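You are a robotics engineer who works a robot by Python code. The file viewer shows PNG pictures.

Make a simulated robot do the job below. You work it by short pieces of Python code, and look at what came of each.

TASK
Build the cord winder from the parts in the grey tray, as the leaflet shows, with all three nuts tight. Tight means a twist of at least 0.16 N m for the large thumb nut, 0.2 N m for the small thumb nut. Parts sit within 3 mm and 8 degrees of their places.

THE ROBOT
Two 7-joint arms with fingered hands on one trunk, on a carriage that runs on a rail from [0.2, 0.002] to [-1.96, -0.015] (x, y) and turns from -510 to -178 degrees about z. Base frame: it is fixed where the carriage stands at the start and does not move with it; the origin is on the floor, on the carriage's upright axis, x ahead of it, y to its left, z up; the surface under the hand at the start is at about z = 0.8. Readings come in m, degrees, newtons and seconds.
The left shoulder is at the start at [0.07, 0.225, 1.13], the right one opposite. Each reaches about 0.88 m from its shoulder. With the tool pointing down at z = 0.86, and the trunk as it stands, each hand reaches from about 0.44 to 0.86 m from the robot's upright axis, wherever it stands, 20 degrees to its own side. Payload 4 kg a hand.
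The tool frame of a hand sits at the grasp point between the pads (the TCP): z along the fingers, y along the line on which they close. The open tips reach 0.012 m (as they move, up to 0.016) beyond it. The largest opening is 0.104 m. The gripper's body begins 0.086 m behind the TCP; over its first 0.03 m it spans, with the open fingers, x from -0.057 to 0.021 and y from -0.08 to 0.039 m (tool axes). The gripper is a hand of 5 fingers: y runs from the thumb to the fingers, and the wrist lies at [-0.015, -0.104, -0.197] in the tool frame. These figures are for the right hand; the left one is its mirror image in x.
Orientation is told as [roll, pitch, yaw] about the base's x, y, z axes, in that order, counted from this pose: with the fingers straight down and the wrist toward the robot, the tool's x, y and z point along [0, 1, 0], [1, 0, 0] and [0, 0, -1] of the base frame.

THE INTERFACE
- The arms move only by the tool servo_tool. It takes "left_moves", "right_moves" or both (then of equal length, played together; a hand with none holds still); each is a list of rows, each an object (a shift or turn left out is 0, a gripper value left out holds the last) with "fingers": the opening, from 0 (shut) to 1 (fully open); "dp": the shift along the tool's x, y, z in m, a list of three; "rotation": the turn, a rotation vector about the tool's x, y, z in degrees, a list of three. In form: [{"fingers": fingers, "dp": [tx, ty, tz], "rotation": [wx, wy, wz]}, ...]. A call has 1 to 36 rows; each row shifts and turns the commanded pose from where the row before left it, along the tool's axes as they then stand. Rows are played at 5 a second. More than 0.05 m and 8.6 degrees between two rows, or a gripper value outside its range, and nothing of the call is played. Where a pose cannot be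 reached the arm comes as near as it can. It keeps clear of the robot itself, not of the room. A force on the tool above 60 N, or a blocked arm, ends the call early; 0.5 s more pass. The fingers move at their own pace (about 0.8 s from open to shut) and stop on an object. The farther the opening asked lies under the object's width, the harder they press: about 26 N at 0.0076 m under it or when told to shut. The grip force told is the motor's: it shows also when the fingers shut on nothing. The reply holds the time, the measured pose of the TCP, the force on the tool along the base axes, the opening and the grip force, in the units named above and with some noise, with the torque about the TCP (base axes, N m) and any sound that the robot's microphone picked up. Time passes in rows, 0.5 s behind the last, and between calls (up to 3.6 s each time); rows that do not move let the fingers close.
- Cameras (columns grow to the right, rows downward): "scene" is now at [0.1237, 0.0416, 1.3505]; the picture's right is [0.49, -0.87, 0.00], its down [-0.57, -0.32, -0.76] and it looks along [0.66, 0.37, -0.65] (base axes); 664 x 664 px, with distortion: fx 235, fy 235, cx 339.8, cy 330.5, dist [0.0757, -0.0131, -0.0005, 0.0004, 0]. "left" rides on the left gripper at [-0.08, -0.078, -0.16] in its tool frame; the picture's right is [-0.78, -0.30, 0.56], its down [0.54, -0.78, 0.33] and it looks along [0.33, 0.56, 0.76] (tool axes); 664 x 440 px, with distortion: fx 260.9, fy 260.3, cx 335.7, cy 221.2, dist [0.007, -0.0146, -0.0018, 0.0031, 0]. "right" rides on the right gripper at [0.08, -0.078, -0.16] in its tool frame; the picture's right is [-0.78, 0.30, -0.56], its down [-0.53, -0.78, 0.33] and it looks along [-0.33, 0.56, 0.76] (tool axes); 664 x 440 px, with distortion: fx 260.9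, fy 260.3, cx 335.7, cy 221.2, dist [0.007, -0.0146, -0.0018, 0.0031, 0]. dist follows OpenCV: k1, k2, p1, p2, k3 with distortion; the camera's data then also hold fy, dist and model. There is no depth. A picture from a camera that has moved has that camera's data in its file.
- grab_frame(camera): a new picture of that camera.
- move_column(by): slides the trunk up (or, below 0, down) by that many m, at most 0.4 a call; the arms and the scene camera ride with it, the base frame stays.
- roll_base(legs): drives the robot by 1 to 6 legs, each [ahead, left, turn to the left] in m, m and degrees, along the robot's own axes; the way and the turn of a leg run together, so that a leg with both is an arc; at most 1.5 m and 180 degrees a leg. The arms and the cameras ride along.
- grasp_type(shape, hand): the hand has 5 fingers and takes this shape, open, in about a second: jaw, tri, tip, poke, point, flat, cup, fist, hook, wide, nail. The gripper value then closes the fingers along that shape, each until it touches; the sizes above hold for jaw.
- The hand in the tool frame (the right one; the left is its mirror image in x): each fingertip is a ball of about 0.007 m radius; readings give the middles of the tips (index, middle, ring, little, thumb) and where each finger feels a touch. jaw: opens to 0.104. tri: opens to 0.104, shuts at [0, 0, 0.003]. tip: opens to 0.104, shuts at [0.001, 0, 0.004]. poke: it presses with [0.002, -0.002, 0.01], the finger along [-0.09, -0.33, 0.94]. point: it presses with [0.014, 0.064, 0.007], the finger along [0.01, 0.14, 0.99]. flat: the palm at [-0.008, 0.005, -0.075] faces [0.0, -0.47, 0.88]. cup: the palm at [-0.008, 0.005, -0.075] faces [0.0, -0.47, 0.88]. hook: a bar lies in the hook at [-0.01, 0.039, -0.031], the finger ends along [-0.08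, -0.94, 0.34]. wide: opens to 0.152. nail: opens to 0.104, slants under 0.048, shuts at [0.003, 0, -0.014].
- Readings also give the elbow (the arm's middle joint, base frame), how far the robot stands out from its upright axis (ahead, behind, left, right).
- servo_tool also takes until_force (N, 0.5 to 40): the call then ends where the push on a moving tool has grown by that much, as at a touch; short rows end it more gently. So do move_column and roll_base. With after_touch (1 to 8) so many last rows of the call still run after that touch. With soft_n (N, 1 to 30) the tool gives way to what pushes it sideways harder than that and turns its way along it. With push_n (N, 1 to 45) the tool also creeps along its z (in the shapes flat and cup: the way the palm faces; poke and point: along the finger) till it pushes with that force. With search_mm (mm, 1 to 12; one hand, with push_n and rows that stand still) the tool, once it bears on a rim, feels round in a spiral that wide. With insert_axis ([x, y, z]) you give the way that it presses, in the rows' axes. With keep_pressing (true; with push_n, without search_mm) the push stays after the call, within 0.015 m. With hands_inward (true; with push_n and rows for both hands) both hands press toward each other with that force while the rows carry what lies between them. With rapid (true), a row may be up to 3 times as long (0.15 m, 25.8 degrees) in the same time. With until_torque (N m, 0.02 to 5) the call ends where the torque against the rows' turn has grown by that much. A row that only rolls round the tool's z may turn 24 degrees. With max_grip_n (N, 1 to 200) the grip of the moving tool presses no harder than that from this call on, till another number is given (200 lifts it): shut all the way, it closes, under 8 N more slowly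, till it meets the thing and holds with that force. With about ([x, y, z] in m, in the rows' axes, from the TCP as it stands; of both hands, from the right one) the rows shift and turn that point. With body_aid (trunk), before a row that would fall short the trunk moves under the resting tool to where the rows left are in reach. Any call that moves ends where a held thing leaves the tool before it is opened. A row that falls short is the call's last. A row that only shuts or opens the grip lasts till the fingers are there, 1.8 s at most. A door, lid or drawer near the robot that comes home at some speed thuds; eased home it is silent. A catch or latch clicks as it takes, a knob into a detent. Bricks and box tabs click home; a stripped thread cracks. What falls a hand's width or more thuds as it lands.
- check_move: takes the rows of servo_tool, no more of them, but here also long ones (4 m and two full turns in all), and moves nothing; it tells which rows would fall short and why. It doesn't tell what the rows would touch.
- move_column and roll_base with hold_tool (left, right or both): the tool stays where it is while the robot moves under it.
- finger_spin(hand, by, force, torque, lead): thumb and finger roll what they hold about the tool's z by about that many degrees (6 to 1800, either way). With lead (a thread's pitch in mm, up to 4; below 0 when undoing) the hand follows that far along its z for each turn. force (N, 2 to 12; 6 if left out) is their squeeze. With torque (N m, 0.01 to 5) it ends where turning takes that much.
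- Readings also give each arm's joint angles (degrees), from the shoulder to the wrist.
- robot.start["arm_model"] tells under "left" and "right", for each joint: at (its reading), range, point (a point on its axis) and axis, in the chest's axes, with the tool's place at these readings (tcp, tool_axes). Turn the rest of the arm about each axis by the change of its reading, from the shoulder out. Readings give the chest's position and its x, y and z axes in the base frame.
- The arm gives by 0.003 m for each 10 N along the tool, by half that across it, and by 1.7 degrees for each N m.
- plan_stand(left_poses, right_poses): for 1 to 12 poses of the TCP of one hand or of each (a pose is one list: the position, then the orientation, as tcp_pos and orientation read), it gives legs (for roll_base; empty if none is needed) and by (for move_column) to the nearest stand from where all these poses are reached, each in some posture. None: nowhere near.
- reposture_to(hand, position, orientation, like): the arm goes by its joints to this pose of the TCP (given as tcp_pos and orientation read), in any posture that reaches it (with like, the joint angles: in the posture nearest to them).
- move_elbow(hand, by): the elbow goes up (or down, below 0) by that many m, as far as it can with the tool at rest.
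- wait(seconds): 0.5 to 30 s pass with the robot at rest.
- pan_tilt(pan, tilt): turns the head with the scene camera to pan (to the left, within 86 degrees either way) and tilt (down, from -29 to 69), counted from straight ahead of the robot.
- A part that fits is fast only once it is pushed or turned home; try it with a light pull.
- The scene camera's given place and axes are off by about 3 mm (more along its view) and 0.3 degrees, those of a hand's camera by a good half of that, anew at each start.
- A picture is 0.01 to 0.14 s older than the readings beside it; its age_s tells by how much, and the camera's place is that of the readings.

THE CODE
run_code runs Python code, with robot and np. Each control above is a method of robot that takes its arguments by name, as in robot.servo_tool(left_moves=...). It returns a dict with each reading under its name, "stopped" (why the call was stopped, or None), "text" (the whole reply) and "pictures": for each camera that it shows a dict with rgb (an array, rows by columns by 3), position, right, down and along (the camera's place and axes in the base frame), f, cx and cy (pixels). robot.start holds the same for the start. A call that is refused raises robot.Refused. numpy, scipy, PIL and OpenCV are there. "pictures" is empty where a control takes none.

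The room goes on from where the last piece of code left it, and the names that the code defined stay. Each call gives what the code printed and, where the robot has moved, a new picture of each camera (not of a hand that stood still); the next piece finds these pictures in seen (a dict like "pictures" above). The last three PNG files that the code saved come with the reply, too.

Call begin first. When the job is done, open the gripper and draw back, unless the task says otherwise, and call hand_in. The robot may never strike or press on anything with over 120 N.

Request:
begin()

```text
The code runs in /workdir/runs/start0.
time_s: 0.0
left_tcp_pos: [0.3951, 0.4116, 1.169]
left_orientation: [0.1, 0.0, -0.1]
left_ft_force: [-0.2, -0.2, 0.3]
left_ft_torque: [0.02, -0.03, -0.01]
left_finger_gap: 0.1037
left_finger_force: 0.0
left_shape: jaw
left_fingertips: [[-0.0059, 0.0579, 0.0026], [0.0111, 0.0589, 0.0044], [0.0286, 0.0596, -0.0002], [0.0427, 0.057, -0.019], [0.0003, -0.0591, 0.0021]]
left_joint angles: [-1.6, 93.0, 47.1, 116.6, 96.0, -96.6, 29.0]
left_elbow: [0.0857, 0.5634, 1.1628]
right_tcp_pos: [0.5159, 0.071, 1.0915]
right_orientation: [0.0, 0.1, 0.0]
right_ft_force: [-0.3, 1.0, -0.5]
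right_ft_torque: [0.0, 0.03, -0.02]
right_finger_gap: 0.1037
right_finger_force: 0.1
right_shape: jaw
right_fingertips: [[0.0061, 0.0573, 0.0027], [-0.0108, 0.0588, 0.0031], [-0.0281, 0.0588, -0.0002], [-0.043, 0.0574, -0.0185], [-0.0004, -0.0587, 0.0016]]
right_joint angles: [111.7, 9.7, -86.3, 96.5, -104.9, 92.7, -94.0]
right_elbow: [0.383, -0.2654, 1.2573]
trunk travel left (down, up): [-0.625, 0.315]
robot x, y, heading: [-0.0031, 0.0012, 0.1]
stands out: [0.592, 2.181, 0.631, 0.316]
chest position: [0.0008, -0.0003, 1.1299]
chest axes: [[1.0, 0.0, 0.0], [0.0, 1.0, 0.0], [0.0, 0.0, 1.0]]
head pan, tilt: [29.5, 40.6]
at 0 s; pictures: scene, right, left
```

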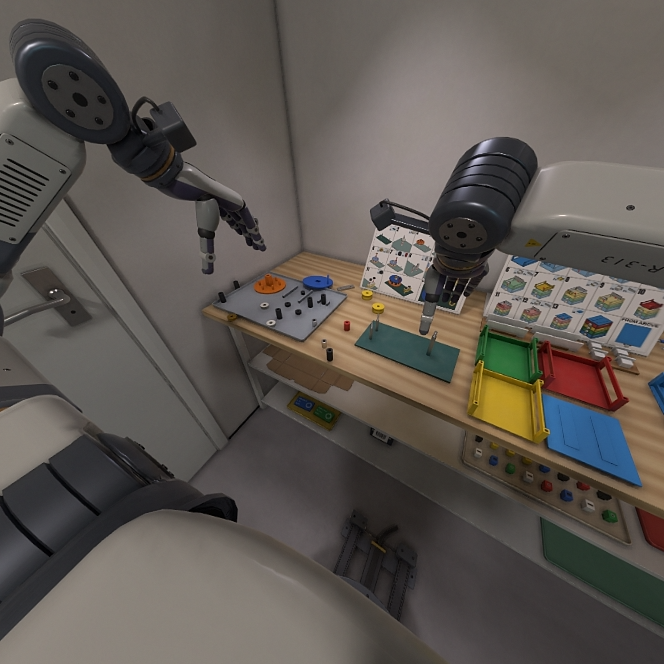

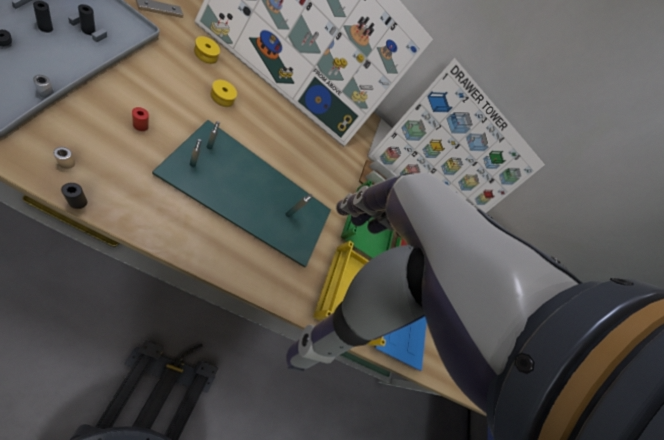

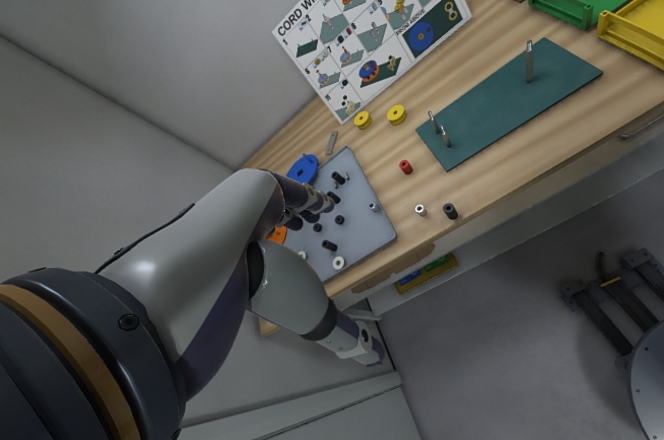

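```python
import time, os
print(os.getcwd(), os.listdir('.'))
for k,v in robot.start.items():
    if k=='pictures':
        for c,p in v.items():
            print(c, {kk:(vv if kk!='rgb' else vv.shape) for kk,vv in p.items()})
    else: print(k, v)
print([m for m in dir(robot) if not m.startswith('_')])
from PIL import Image
im=Image.fromarray(robot.start['pictures']['scene']['rgb'])
im.crop((190,210,490,410)).resize((1200,800),Image.LANCZOS).save('a.png')
```

```text
/workdir/runs/start0 ['now.json', '.link', '.new', '.mark', '.shown', 'printed.txt', 'pics']
stopped None
text time_s: 0.0
left_tcp_pos: [0.3951, 0.4116, 1.169]
left_orientation: [0.1, 0.0, -0.1]
left_ft_force: [-0.2, -0.2, 0.3]
left_ft_torque: [0.02, -0.03, -0.01]
left_finger_gap: 0.1037
left_finger_force: 0.0
left_shape: jaw
left_fingertips: [[-0.0059, 0.0579, 0.0026], [0.0111, 0.0589, 0.0044], [0.0286, 0.0596, -0.0002], [0.0427, 0.057, -0.019], [0.0003, -0.0591, 0.0021]]
left_joint angles: [-1.6, 93.0, 47.1, 116.6, 96.0, -96.6, 29.0]
left_elbow: [0.0857, 0.5634, 1.1628]
right_tcp_pos: [0.5159, 0.071, 1.0915]
right_orientation: [0.0, 0.1, 0.0]
right_ft_force: [-0.3, 1.0, -0.5]
right_ft_torque: [0.0, 0.03, -0.02]
right_finger_gap: 0.1037
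right_finger_force: 0.1
right_shape: jaw
right_fingertips: [[0.0061, 0.0573, 0.0027], [-0.0108, 0.0588, 0.0031], [-0.0281, 0.0588, -0.0002], [-0.043, 0.0574, -0.0185], [-0.0004, -0.0587, 0.0016]]
right_joint angles: [111.7, 9.7, -86.3, 96.5, -104.9, 92.7, -94.0]
right_elbow: [0.383, -0.2654, 1.2573]
trunk travel left (down, up): [-0.625, 0.315]
robot x, y, heading: [-0.0031, 0.0012, 0.1]
stands out: [0.592, 2.181, 0.631, 0.316]
chest position: [0.0008, -0.0003, 1.1299]
chest axes: [[1.0, 0.0, 0.0], [0.0, 1.0, 0.0], [0.0, 0.0, 1.0]]
head pan, tilt: [29.5, 40.6]
time_s 0.0
left_tcp_pos [0.3951, 0.4116, 1.169]
left_orientation [0.1, 0.0, -0.1]
left_ft_force [-0.2, -0.2, 0.3]
left_ft_torque [0.02, -0.03, -0.01]
left_finger_gap 0.1037
left_finger_force 0.0
left_shape jaw
left_fingertips [[-0.0059, 0.0579, 0.0026], [0.0111, 0.0589, 0.0044], [0.0286, 0.0596, -0.0002], [0.0427, 0.057, -0.019], [0.0003, -0.0591, 0.0021]]
left_joint angles [-1.6, 93.0, 47.1, 116.6, 96.0, -96.6, 29.0]
left_elbow [0.0857, 0.5634, 1.1628]
right_tcp_pos [0.5159, 0.071, 1.0915]
right_orientation [0.0, 0.1, 0.0]
right_ft_force [-0.3, 1.0, -0.5]
right_ft_torque [0.0, 0.03, -0.02]
right_finger_gap 0.1037
right_finger_force 0.1
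right_shape jaw
right_fingertips [[0.0061, 0.0573, 0.0027], [-0.0108, 0.0588, 0.0031], [-0.0281, 0.0588, -0.0002], [-0.043, 0.0574, -0.0185], [-0.0004, -0.0587, 0.0016]]
right_joint angles [111.7, 9.7, -86.3, 96.5, -104.9, 92.7, -94.0]
right_elbow [0.383, -0.2654, 1.2573]
trunk travel left (down, up) [-0.625, 0.315]
robot x, y, heading [-0.0031, 0.0012, 0.1]
stands out [0.592, 2.181, 0.631, 0.316]
chest position [0.0008, -0.0003, 1.1299]
chest axes [[1.0, 0.0, 0.0], [0.0, 1.0, 0.0], [0.0, 0.0, 1.0]]
head pan, tilt [29.5, 40.6]
scene {'position': array([0.1237, 0.0416, 1.3505]), 'right': array([ 0.4922, -0.8705,  0.    ]), 'down': array([-0.5661, -0.3201, -0.7596]), 'along': array([ 0.6612,  0.3739, -0.6504]), 'f': 235.0, 'cx': 339.8, 'cy': 330.5, 'fy': 235.0, 'dist': array([ 0.0757, -0.0131, -0.0005,  0.0004,  0.    ]), 'model': 'radial', 'age_s': 0.051, 'rgb': (664, 664, 3)}
right {'position': array([0.438 , 0.1509, 1.2508]), 'right': array([ 0.2972, -0.7764,  0.5559]), 'down': array([-0.7774, -0.5348, -0.3312]), 'along': array([ 0.5544, -0.3337, -0.7624]), 'f': 260.9, 'cx': 335.7, 'cy': 221.2, 'fy': 260.3, 'dist': array([ 0.007 , -0.0146, -0.0018,  0.0031,  0.    ]), 'model': 'radial', 'age_s': 0.035, 'rgb': (440, 664, 3)}
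left {'position': array([0.3169, 0.3324, 1.3297]), 'right': array([-0.2949, -0.7757, -0.5579]), 'down': array([-0.777 ,  0.5344, -0.3325]), 'along': array([ 0.556 ,  0.3354, -0.7605]), 'f': 260.9, 'cx': 335.7, 'cy': 221.2, 'fy': 260.3, 'dist': array([ 0.007 , -0.0146, -0.0018,  0.0031,  0.    ]), 'model': 'radial', 'age_s': 0.05, 'rgb': (440, 664, 3)}
arm_model {'left': {'at': [-1.56, 93.01, 47.14, 116.58, 95.96, -96.56, 28.95], 'range': [[-66.0, 170.0], [-23.0, 147.0], [-147.0, 147.0], [2.0, 144.0], [-164.0, 164.0], [-115.0, 115.0], [-172.0, 172.0]], 'point': [[0.07, 0.155, 0.0], [0.07, 0.225, 0.0], [0.0701, 0.3269, 0.0054], [0.0845, 0.5638, 0.0321], [0.1548, 0.532, 0.1024], [0.2908, 0.4273, 0.2361], [0.3239, 0.4273, 0.1921]], 'axis': [[0.0, -1.0, 0.0], [0.9996, 0.0, -0.0271], [-0.0014, -0.9986, -0.0525], [0.7143, 0.0357, -0.6989], [-0.6252, 0.4812, -0.6144], [-0.3869, -0.8748, -0.2915], [-0.6019, 0.0001, 0.7986]], 'slides': [False, False, False, False, False, False, False], 'tcp': [0.3953, 0.4123, 0.0388], 'tool_axes': [[0.0004, 1.0, 0.0001], [1.0, -0.0004, 0.0001], [0.0001, 0.0001, -1.0]]}, 'right': {'at': [111.68, 9.72, -86.33, 96.5, -104.86, 92.68, -94.04], 'range': [[-66.0, 170.0], [-23.0, 147.0], [-147.0, 147.0], [2.0, 144.0], [-164.0, 164.0], [-115.0, 115.0], [-172.0, 172.0]], 'point': [[0.07, -0.155, 0.0], [0.07, -0.225, 0.0], [0.1634, -0.2422, 0.0371], [0.384, -0.2627, 0.1263], [0.4054, -0.1618, 0.1419], [0.4116, 0.055, 0.1593], [0.4447, 0.055, 0.1153]], 'axis': [[0.0, -1.0, 0.0], [0.3695, 0.0, -0.9292], [0.9159, -0.1688, 0.3642], [-0.3788, -0.063, 0.9233], [0.0284, 0.9964, 0.0797], [-0.797, 0.0706, -0.5998], [0.6013, -0.0001, -0.799]], 'slides': [False, False, False, False, False, False, False], 'tcp': [0.5159, 0.07, -0.0381], 'tool_axes': [[0.0002, 1.0, 0.0],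 [1.0, -0.0002, -0.0006], [-0.0006, 0.0, -1.0]]}}
['Refused', 'start']
at 0 s; pictures: a.png
```

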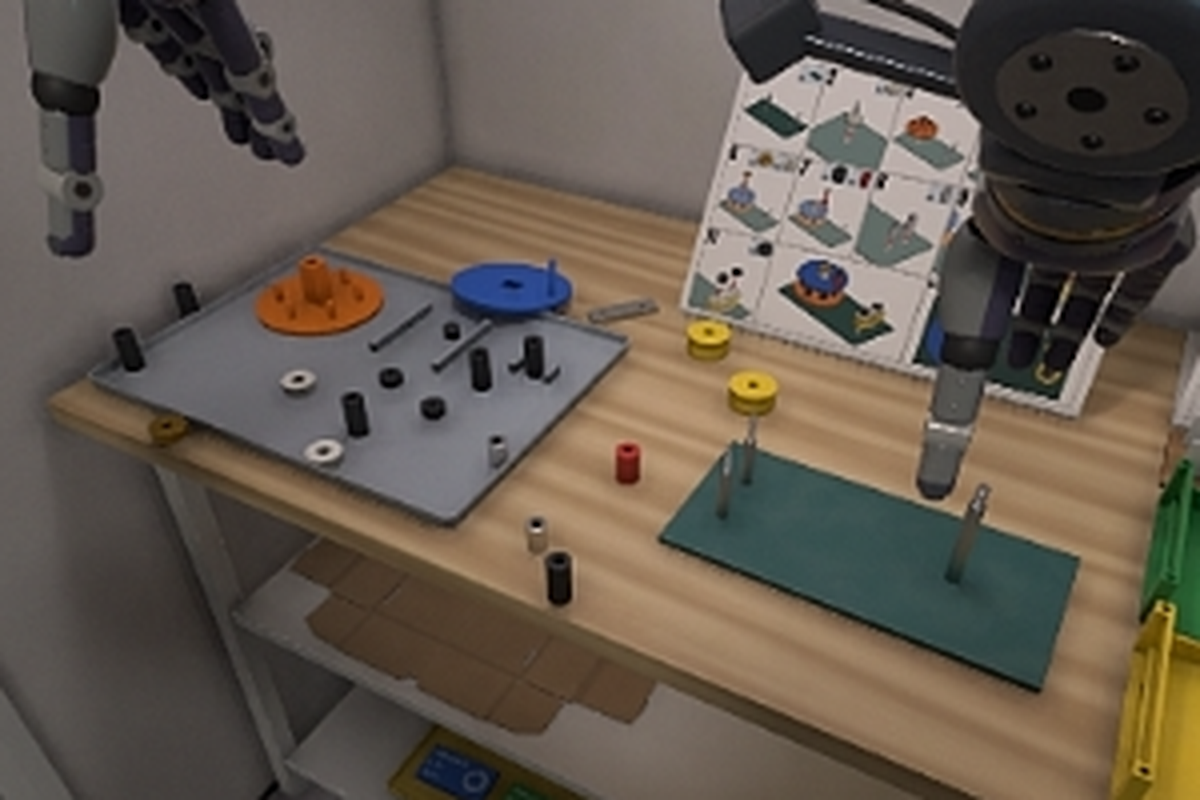

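```python
lib = r'''
import numpy as np, cv2, pickle, time
from PIL import Image, ImageDraw
from scipy.spatial.transform import Rotation as Rot
np.set_printoptions(precision=4, suppress=True, linewidth=160)
R0=np.array([[0,1,0],[1,0,0],[0,0,-1.]]).T
def o2R(o): return Rot.from_euler('xyz',o,degrees=True).as_matrix()@R0
def R2o(R): return Rot.from_matrix(R@R0.T).as_euler('xyz',degrees=True)
def camR(p):
    M=np.array([p['right'],p['down'],p['along']],float).T
    U,S,Vt=np.linalg.svd(M); return U@Vt
def camK(p): return np.array([[p['f'],0,p['cx']],[0,p.get('fy',p['f']),p['cy']],[0,0,1.]])
def ray(p,uv):
    uv=np.array(uv,float).reshape(-1,1,2)
    n=cv2.undistortPointsIter(uv,camK(p),np.array(p['dist'],float),None,None,(3,100,1e-10)).reshape(-1,2)
    d=np.c_[n,np.ones(len(n))]@camR(p).T
    d/=np.linalg.norm(d,axis=1)[:,None]
    return d[0] if len(d)==1 else d
def proj(p,X):
    X=np.array(X,float).reshape(-1,3)
    c=(X-p['position'])@camR(p)
    uv,_=cv2.projectPoints(c,np.zeros(3),np.zeros(3),camK(p),np.array(p['dist'],float))
    uv=uv.reshape(-1,2)
    return uv[0] if len(uv)==1 else uv
def onz(p,uv,z):
    d=ray(p,uv); o=np.array(p['position'])
    if d.ndim==1: return o+d*(z-o[2])/d[2]
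    return o+d*((z-o[2])/d[:,2])[:,None]
def tri(obs):
    A=np.zeros((3,3));b=np.zeros(3)
    for p,uv in obs:
        d=ray(p,uv);M=np.eye(3)-np.outer(d,d);A+=M;b+=M@p['position']
    X=np.linalg.solve(A,b)
    return X,[float(np.linalg.norm(proj(p,X)-uv).round(2)) for p,uv in obs]
def crop(p,box,s,name='a.png',grid=0,gain=1.0):
    rgb=p['rgb'] if isinstance(p,dict) else p
    if gain!=1: rgb=(255*(rgb/255.)**(1/gain)).astype(np.uint8)
    x0,y0,x1,y1=box
    im=Image.fromarray(rgb).crop(box).resize((int((x1-x0)*s),int((y1-y0)*s)),Image.BICUBIC)
    if grid:
        d=ImageDraw.Draw(im)
        for x in range((x0//grid+1)*grid,x1,grid):
            X=(x+0.5-x0)*s; d.line([X,0,X,8],fill=(255,255,0)); d.text((X+2,8),str(x),fill=(255,255,0))
        for y in range((y0//grid+1)*grid,y1,grid):
            Y=(y+0.5-y0)*s; d.line([0,Y,8,Y],fill=(255,255,0)); d.text((10,Y-5),str(y),fill=(255,255,0))
    if name: im.save(name)
    return im
def virt(p,pos_look,fov_m,size=900,up=None,name=None):
    """re-render picture p as a pinhole camera looking at a point"""
    o=np.array(p['position']);a=np.array(pos_look)-o;dist=np.linalg.norm(a);a/=dist
    up=np.array([0,0,1.]) if up is None else np.array(up,float)
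    r=np.cross(a,up);r/=np.linalg.norm(r);dn=np.cross(a,r)
    f=size*dist/fov_m
    u,v=np.meshgrid(np.arange(size)-size/2,np.arange(size)-size/2)
    P=o+a+ (u[...,None]*r+v[...,None]*dn)/f
    uv=proj(p,P.reshape(-1,3)).reshape(size,size,2).astype(np.float32)
    img=cv2.remap(p['rgb'],uv[...,0],uv[...,1],cv2.INTER_CUBIC)
    if name: Image.fromarray(img).save(name)
    return img,dict(position=o,right=r,down=dn,along=a,f=f,fy=f,cx=size/2,cy=size/2,dist=np.zeros(5),rgb=img)
def planeview(p,O,ex,ey,w,h,res):
    u,v=np.meshgrid(np.arange(int(w/res))*res,np.arange(int(h/res))*res)
    P=np.array(O)+u[...,None]*np.array(ex)+v[...,None]*np.array(ey)
    uv=proj(p,P.reshape(-1,3)).reshape(u.shape+(2,)).astype(np.float32)
    return cv2.remap(p['rgb'],uv[...,0],uv[...,1],cv2.INTER_CUBIC)
'''
open('lib.py','w').write(lib); exec(lib)
P0=robot.start['pictures']
S,Rr,L=P0['scene'],P0['right'],P0['left']
print('plate corners')
print(tri([(S,(355.5,344.5)),(Rr,(153,172)),(L,(449,170))]))
print(tri([(S,(450,382)),(Rr,(305,264)),(L,(603,73))]))
print(tri([(S,(459,349.5)),(Rr,(331,210)),(L,(543,38))]))
print(tri([(S,(374,320.5)),(Rr,(208,120)),(L,(416,129))]))
print('leaflet')
print(tri([(S,(361,287)),(Rr,(195,22)),(L,(341,124))]))
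print(tri([(S,(460,313)),(Rr,(347,145)),(L,(472,15))]))
print('left top',onz(L,(272,30),1.0))
print('red',tri([(S,(347,323)),(Rr,(140,112)),(L,(404,164))]))
print('tray corners',[onz(S,u,0.8) for u in [(213,304),(303,340),(347,295),(270,273)]])
```

```text
plate corners
(array([0.6376, 0.275 , 0.81  ]), [0.81, 2.35, 0.63])
(array([ 0.6375, -0.0204,  0.8031]), [0.97, 1.81, 0.96])
(array([ 0.7841, -0.0233,  0.805 ]), [0.15, 1.33, 1.41])
(array([0.7896, 0.2742, 0.8063]), [0.74, 1.97, 0.92])
leaflet
(array([0.9996, 0.43  , 0.7975]), [0.95, 2.87, 1.47])
(array([0.9936, 0.0051, 0.8043]), [0.25, 0.92, 0.63])
left top [1.3584 0.4491 1.    ]
red (array([0.7049, 0.3425, 0.8283]), [0.69, 2.08, 0.97])
tray corners [array([0.574 , 0.8864, 0.8   ]), array([0.5775, 0.4434, 0.8   ]), array([0.9061, 0.4479, 0.8   ]), array([0.8949, 0.8761, 0.8   ])]
at 0 s; pictures: none, as the robot has not moved
```

```python
lib2 = r'''
ST={}
LOG=[]
def upd(r):
    ST.update({k:v for k,v in r.items() if k not in('pictures',)}); return r
def pose(h): return np.array(ST[h+'_tcp_pos'],float), o2R(ST[h+'_orientation'])
def brief(h,r=None):
    r=r or ST
    print(h[0].upper(),'t',r['time_s'],'pos',r[h+'_tcp_pos'],'ori',r[h+'_orientation'],'F',r[h+'_ft_force'],'T',r[h+'_ft_torque'],'gap',r[h+'_finger_gap'],'grip',r[h+'_finger_force'],'stop:',r.get('stopped'))
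def extra(r):
    known=('time_s','left_','right_','trunk travel','robot x','stands out','chest ','head pan')
    for l in r['text'].split('\n'):
        if not l.startswith(known) or 'touch' in l or 'mean' in l: print('  >',l)
def rows_to(p0,Ra,p1,Rb,step=0.03,astep=6.0,n=None,fingers=None,ease=False):
    p1=np.array(p1,float)
    rv=Rot.from_matrix(Ra.T@Rb).as_rotvec()
    if n is None: n=max(1,int(np.ceil(max(np.linalg.norm(p1-p0)/step,np.degrees(np.linalg.norm(rv))/astep)-1e-9)))
    ss=np.linspace(0,1,n+1)
    if ease and n>=2:
        w=np.r_[0.33,0.67,np.ones(n-1),0.67,0.33]; ss=np.r_[0,np.cumsum(w)/w.sum()]
    rows=[]
    for i in range(len(ss)-1):
        Ri=Ra@Rot.from_rotvec(rv*ss[i]).as_matrix()
        ds=ss[i+1]-ss[i]
        row={'dp':[float(x) for x in Ri.T@(p1-p0)*ds],'rotation':[float(x) for x in np.degrees(rv)*ds]}
        if fingers is not None: row['fingers']=float(fingers)
        rows.append(row)
    return rows
def asR(o,h=None):
    if o is None: return pose(h)[1]
    o=np.array(o,float)
    return o if o.ndim==2 else o2R(o)
def servo(h,rows,quiet=False,**kw):
    r=upd(robot.servo_tool(**{h+'_moves':rows},**kw))
    if not quiet: brief(h); extra(r)
    return r
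def check(h,p,o=None,**kw):
    p0,Ra=pose(h); rows=rows_to(p0,Ra,p,asR(o,h),step=0.05,astep=8.5)
    if len(rows)>36: rows=rows_to(p0,Ra,p,asR(o,h),n=36)
    r=robot.check_move(**{h+'_moves':rows}); return r['text']
def go(h,p,o=None,step=0.03,astep=6.0,fingers=None,quiet=False,ease=True,**kw):
    p0,Ra=pose(h); rows=rows_to(p0,Ra,p,asR(o,h),step,astep,fingers=fingers,ease=ease)
    for i in range(0,len(rows),36):
        r=servo(h,rows[i:i+36],quiet=True,**kw)
        if r['stopped']: break
    if not quiet: brief(h); extra(r)
    return r
def snap(c):
    r=robot.grab_frame(camera=c)
    return r['pictures'][c]
CAMT={'right':(np.array([0.08,-0.078,-0.16]),np.array([[-0.78,0.30,-0.56],[-0.53,-0.78,0.33],[-0.33,0.56,0.76]]).T),
      'left':(np.array([-0.08,-0.078,-0.16]),np.array([[-0.78,-0.30,0.56],[0.54,-0.78,0.33],[0.33,0.56,0.76]]).T)}
def simcam(h,p,o):
    R=asR(o);t,M=CAMT[h];M=R@M
    return dict(position=np.array(p)+R@t,right=M[:,0],down=M[:,1],along=M[:,2],f=260.9,fy=260.3,cx=335.7,cy=221.2,dist=np.array([0.007,-0.0146,-0.0018,0.0031,0]))
'''
open('lib2.py','w').write(lib2); exec(lib2)
upd(robot.start)
print('table back-left',onz(S,(304,251),0.8),'front-left',onz(S,(202,310),0.8))
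print('door floor',onz(S,(229,439),0),onz(S,(261,405),0),onz(S,(175,485),0))
print('leaflet TL',tri([(S,(378,228)),(L,(272,30))]))
print(tri([(Rr,(433,37)),(S,(484,240))]))
for o in ([0,-30,0],[0,-35,20],[0,-40,15]):
    p=[0.85,0.15,1.0]
    c=simcam('right',p,o)
    print(o,c['position'],proj(c,[[1.0,0.43,0.8],[1.0,0.005,0.8],[1.08,0.43,1.07],[1.08,0.005,1.07]]).round().tolist())
    print(check('right',p,o))
```

```text
table back-left [1.2031 0.8928 0.8   ] front-left [0.5253 0.8874 0.8   ]
door floor [0.3703 0.8988 0.    ] [0.6128 0.8959 0.    ] [0.0991 0.9467 0.    ]
leaflet TL (array([1.1385, 0.4241, 1.0427]), [6.83, 11.39])
(array([1.0298, 0.0272, 1.0785]), [9.44, 4.92])
[0, -30, 0] [0.7025 0.23   1.0996] [[44.0, 175.0], [324.0, 322.0], [165.0, -41.0], [430.0, 189.0]]
right hand would fall short: row 7, 8 (row 7: the arm would meet the robot's body; short by 0.004 m and 0.0 degrees; no clear posture reaches the last pose from here; with body_aid the robot looks for a place from which the rows are in reach)
right fingertips at the last pose, as now bent (base frame): [[0.902, 0.155, 1.027], [0.903, 0.138, 1.027], [0.901, 0.121, 1.03], [0.89, 0.106, 1.046], [0.8, 0.149, 0.97]]
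[0, -35, 20] [0.6764 0.1719 1.0863] [[131.0, 195.0], [343.0, 377.0], [251.0, 51.0], [466.0, 238.0]]
right hand would fall short: row 8 (row 8: the arm is stretched; short by 0.007 m and 1.0 degrees; no clear posture reaches the last pose from here; with body_aid the robot looks for a place from which the rows are in reach)
right fingertips at the last pose, as now bent (base frame): [[0.894, 0.171, 1.032], [0.901, 0.156, 1.031], [0.905, 0.139, 1.035], [0.898, 0.121, 1.049], [0.806, 0.133, 0.965]]
[0, -40, 15] [0.6722 0.1852 1.0724] [[95.0, 206.0], [335.0, 380.0], [223.0, 53.0], [444.0, 233.0]]
every row is in reach
right fingertips at the last pose, as now bent (base frame): [[0.893, 0.167, 1.036], [0.899, 0.151, 1.036], [0.901, 0.134, 1.039], [0.892, 0.116, 1.052], [0.808, 0.138, 0.961]]
at 0 s; pictures: scene
```

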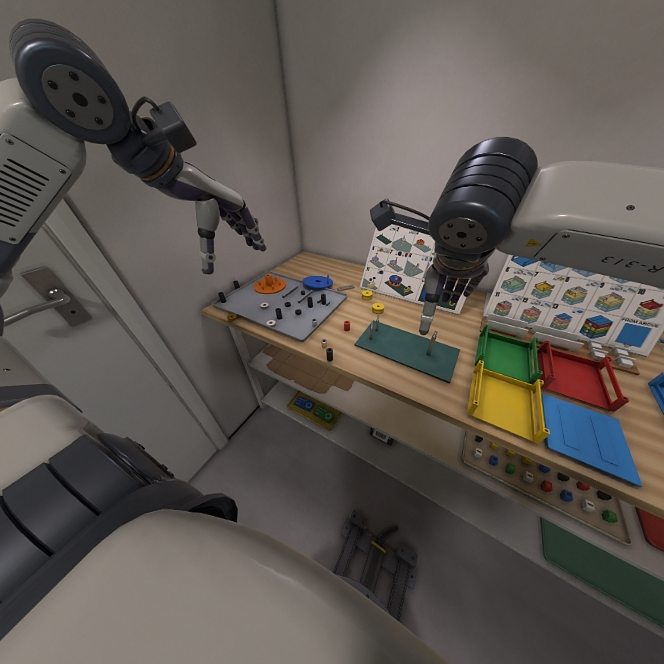

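```python
r=go('right',[0.84,0.15,1.0],[0,-40,15])
p=snap('right'); PL1=p
crop(p,(60,20,480,400),3,'a.png')
```

```text
R t 3.5 pos [0.8401, 0.1499, 1.0022] ori [0.0, -39.9, 15.4] F [0.9, 0.7, 0.4] T [-0.01, -0.03, 0.0] gap 0.1037 grip 0.1 stop: None
  > right joints allow a turn about the tool's z of: [10.0, -10.0]
at 4 s; pictures: scene, right, a.png
```

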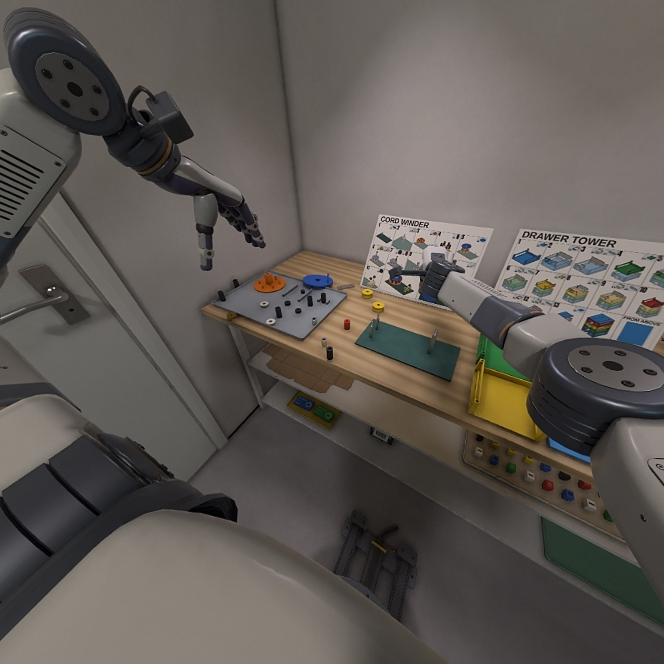

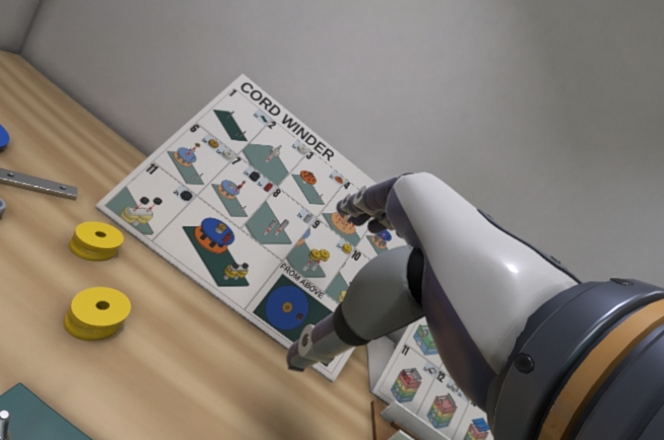

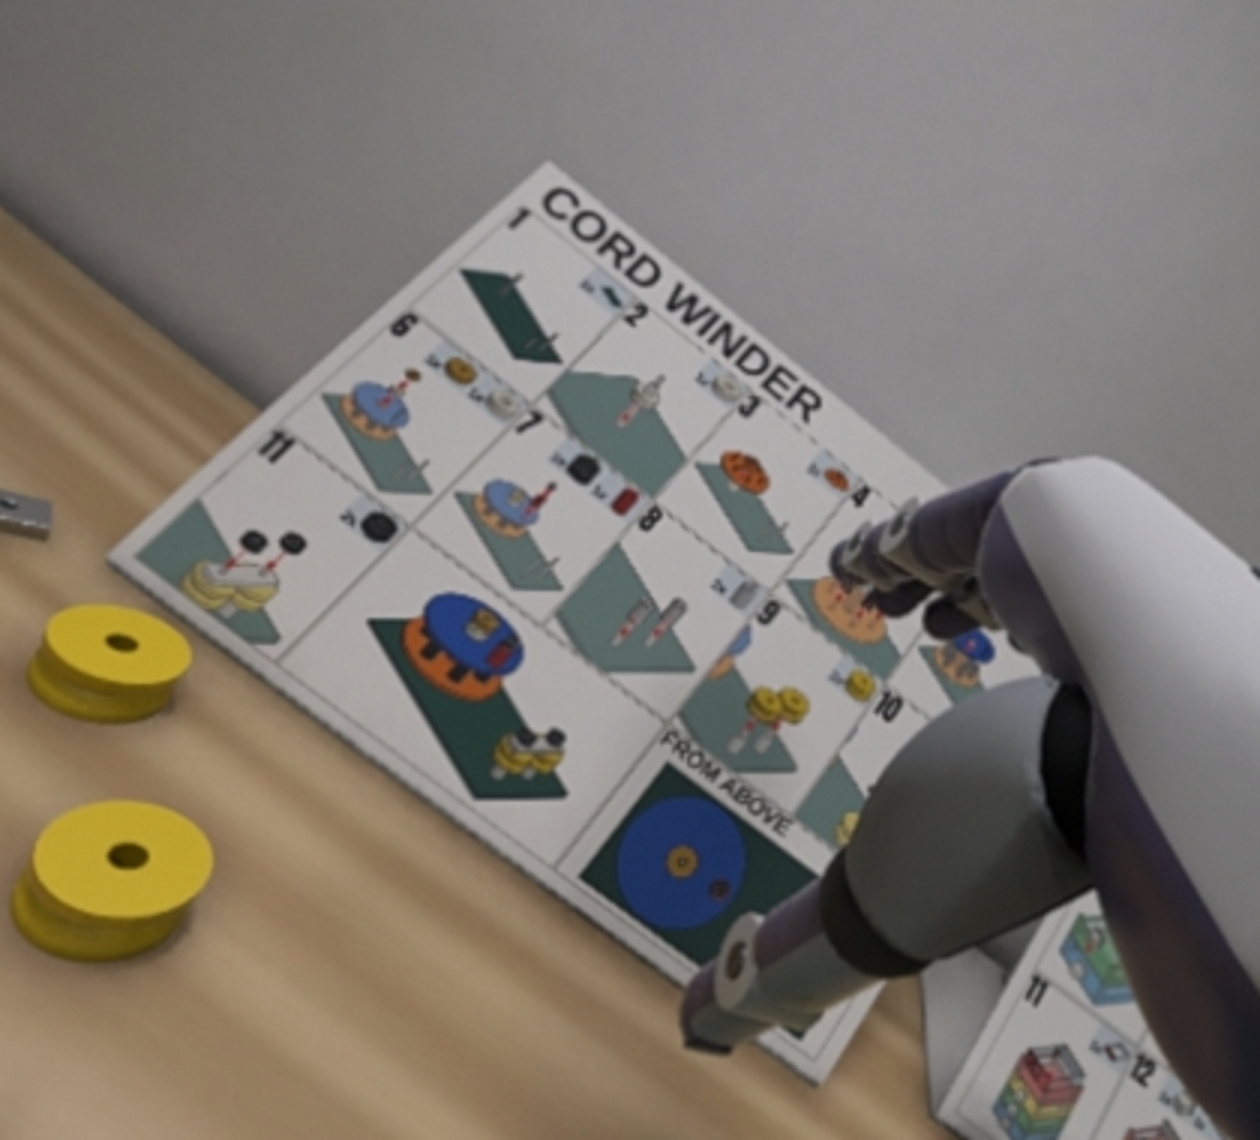

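```python
S1=seen['scene']
crop(S1,(350,200,510,330),7,'a.png',grid=10)
print('TL',tri([(PL1,(242.5,73.5)),(S1,(379.5,214)),(L,(272,30))]))
print('BL',tri([(PL1,(96,205)),(S1,(361,286)),(L,(341,124)),(Rr,(195,22))]))
print('BR',tri([(PL1,(333,381)),(S,(460,313)),(Rr,(347,145)),(L,(472,15))]))
print('TR',tri([(S1,(493.5,228.5)),(Rr,(433,37))]))
r=upd(robot.roll_base(legs=[[0.13,0,0]],hold_tool='right'))
print(r['text'])
```

```text
TL (array([1.136 , 0.4257, 1.0663]), [2.05, 0.48, 1.96])
BL (array([0.9878, 0.4269, 0.8052]), [3.03, 1.36, 1.98, 1.9])
BR (array([0.9919, 0.0057, 0.8033]), [4.07, 0.76, 0.7, 1.18])
TR (array([1.1487, 0.0077, 1.061 ]), [0.03, 0.05])
time_s: 6.8
left_tcp_pos: [0.5283, 0.4134, 1.1688]
left_orientation: [0.1, 0.0, 0.0]
left_ft_force: [-0.2, 0.2, -0.2]
left_ft_torque: [0.0, 0.03, -0.01]
left_finger_gap: 0.1037
left_finger_force: 0.1
left_shape: jaw
left_fingertips: [[-0.0059, 0.0579, 0.0026], [0.0111, 0.0589, 0.0044], [0.0286, 0.0596, -0.0002], [0.0427, 0.057, -0.019], [0.0003, -0.0591, 0.0021]]
left_joint angles: [-1.4, 94.0, 47.3, 115.7, 96.7, -96.6, 28.8]
left_elbow: [0.2169, 0.564, 1.1621]
right_tcp_pos: [0.8436, 0.1514, 1.002]
right_orientation: [0.0, -40.0, 15.2]
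right_ft_force: [-0.9, -0.5, 0.2]
right_ft_torque: [-0.03, -0.02, 0.0]
right_finger_gap: 0.1037
right_finger_force: 0.1
right_shape: jaw
right_fingertips: [[0.0061, 0.0573, 0.0027], [-0.0108, 0.0588, 0.0031], [-0.0281, 0.0588, -0.0002], [-0.043, 0.0574, -0.0185], [-0.0004, -0.0587, 0.0016]]
right_joint angles: [94.8, 1.7, -103.2, 77.2, -164.2, 57.5, -84.4]
right_elbow: [0.5423, -0.2115, 1.147]
trunk travel left (down, up): [-0.618, 0.322]
robot x, y, heading: [0.1324, 0.002, -0.1]
stands out: [0.773, 2.313, 0.63, 0.284]
chest position: [0.1336, 0.0014, 1.1236]
chest axes: [[1.0, 0.0016, -0.0003], [-0.0016, 1.0, -0.0001], [0.0003, 0.0001, 1.0]]
head pan, tilt: [29.5, 40.6]
at 7 s; pictures: scene, right, left, a.png
```

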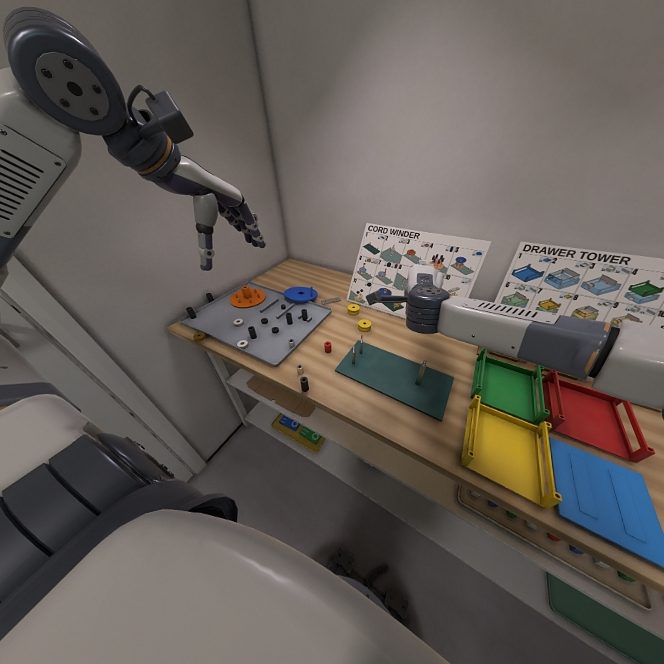

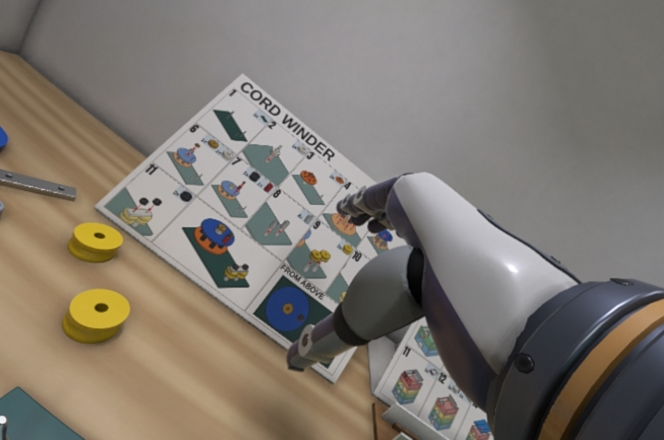

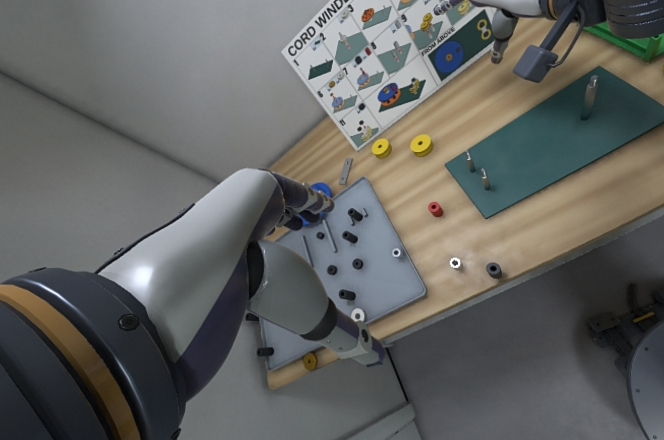

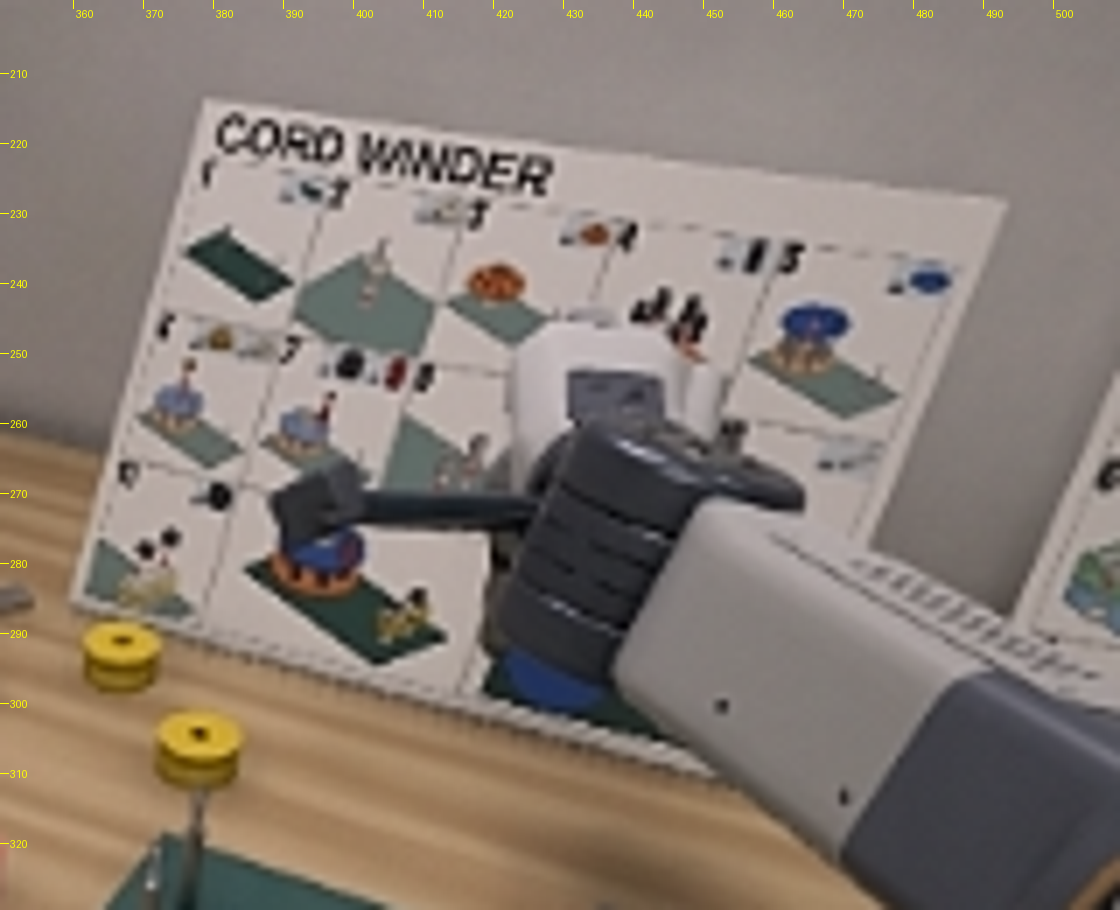

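```python
LO=np.array([0.99,0.426,0.803]); LS=np.array([0.5,0,0.866]); LN=np.array([-0.866,0,0.5])
def leaf(p,name,u0=0,u1=0.42,s0=0,s1=0.3,res=0.00035):
    img=planeview(p,LO+LS*s1+np.array([0,-u0,0]),[0,-1,0],-LS,u1-u0,s1-s0,res)
    Image.fromarray(img).save(name); return img
r=go('right',[0.78,0.05,1.02],[0,-35,5],fingers=0.15)
r=upd(robot.roll_base(legs=[[0.055,0,0]])); print(r['robot x, y, heading'],r['stopped'])
for h,y in (('right',0.0),('right',0.1),('right',0.2),('left',0.42),('left',0.3)):
  for s in (0.16,0.09):
    p=LO+LS*s+LN*0.05; p[1]=y
    o=[0,-30,0]
    print(h,p,check(h,p,o).split('\n')[0][:200])
```

```text
R t 8.8 pos [0.7794, 0.049, 1.0209] ori [-0.1, -35.1, 5.1] F [0.4, -0.7, 0.2] T [0.02, 0.0, -0.02] gap 0.0152 grip 0.0 stop: None
  > right joints allow a turn about the tool's z of: [320.0, -80.0]
[0.1871, 0.0041, -0.1] None
right [1.0267 0.     0.9666] every row is in reach
right [0.9917 0.     0.9059] every row is in reach
right [1.0267 0.1    0.9666] every row is in reach
right [0.9917 0.1    0.9059] every row is in reach
right [1.0267 0.2    0.9666] right hand would fall short: row 4, 5 (row 4: the arm would meet the robot's body; short by 0.006 m and 0.0 degrees; no clear posture reaches the last pose from here; with body_aid the robot looks for
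right [0.9917 0.2    0.9059] right hand would fall short: row 5 (row 5: the arm would meet the robot's body; short by 0.043 m and 1.0 degrees; no clear posture reaches the last pose from here; with body_aid the robot looks for a 
left [1.0267 0.42   0.9666] left hand would fall short: row 10 (row 10: joint 1, 2 at its end (1 is at the shoulder); short by 0.02 m and 1.0 degrees; another posture of the arm reaches the last pose; with body_aid the robot loo
left [0.9917 0.42   0.9059] left hand would fall short: row 10 (row 10: joint 1, 7 at its end (1 is at the shoulder); short by 0.026 m and 2.0 degrees; another posture of the arm reaches the last pose; with body_aid the robot lo
left [1.0267 0.3    0.9666] left hand would fall short: row 11 (row 11: joint 1, 2 at its end (1 is at the shoulder); short by 0.031 m and 2.0 degrees; another posture of the arm reaches the last pose; with body_aid the robot lo
left [0.9917 0.3    0.9059] left hand would fall short: row 10 (row 10: joint 1, 2 at its end (1 is at the shoulder); short by 0.03 m and 2.0 degrees; another posture of the arm reaches the last pose; with body_aid the robot loo
at 10 s; pictures: scene, right, left
```

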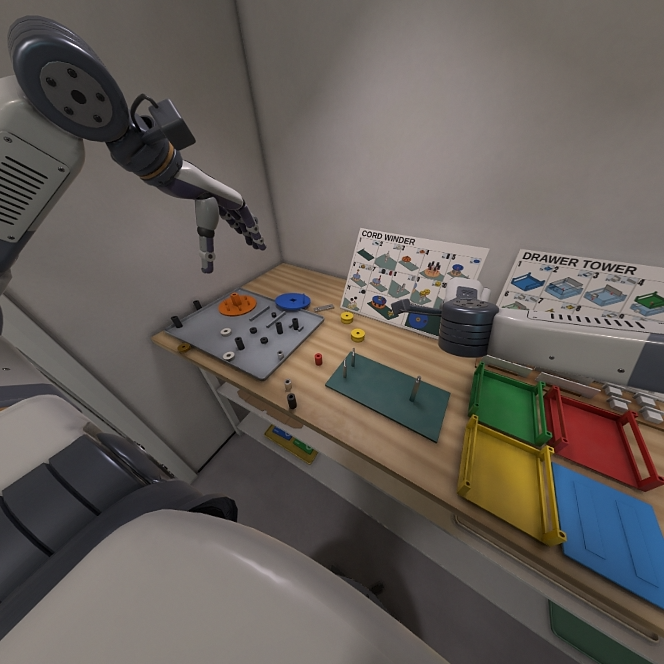

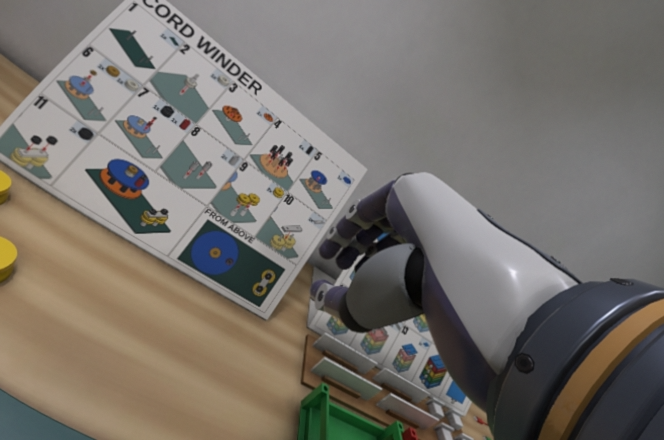

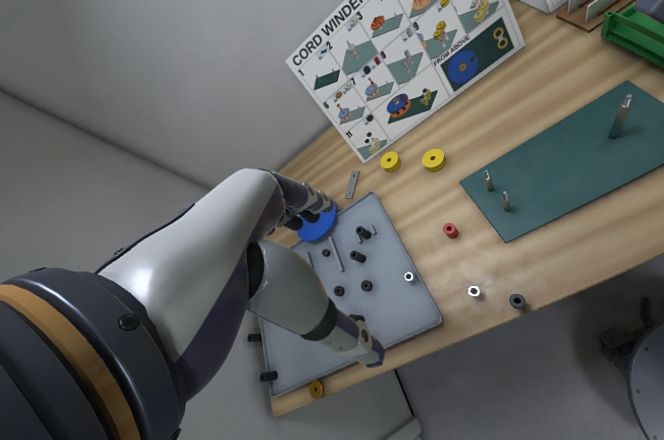

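```python
r=go('right',[1.015,0.02,0.975],[0,-30,0],step=0.025)
PL2=snap('right'); leaf(PL2,'a.png',0.16,0.42,0.0,0.3,0.00025)
r=go('right',[1.015,0.14,0.975],[0,-30,0],step=0.025)
PL3=snap('right'); leaf(PL3,'b.png',0.0,0.28,0.0,0.3,0.00025)
```

```text
R t 12.7 pos [1.0137, 0.0212, 0.9771] ori [0.3, -30.1, 0.0] F [0.6, -0.3, 0.8] T [0.03, 0.03, 0.01] gap 0.0163 grip 0.1 stop: None
  > right joints allow a turn about the tool's z of: [40.0, -30.0]
R t 14.5 pos [1.0156, 0.1198, 0.9735] ori [0.4, -30.2, -0.1] F [-0.3, -0.5, 0.6] T [0.04, 0.01, 0.02] gap 0.0163 grip 0.0 stop: None
  > right hand out of reach, approached as far as the arm can: row 7 (row 7: the arm would meet the robot's body; short by 0.01 m and 0.0 degrees)
  > right joints allow a turn about the tool's z of: [0.0, -30.0]
at 14 s; pictures: scene, right, a.png, b.png
```

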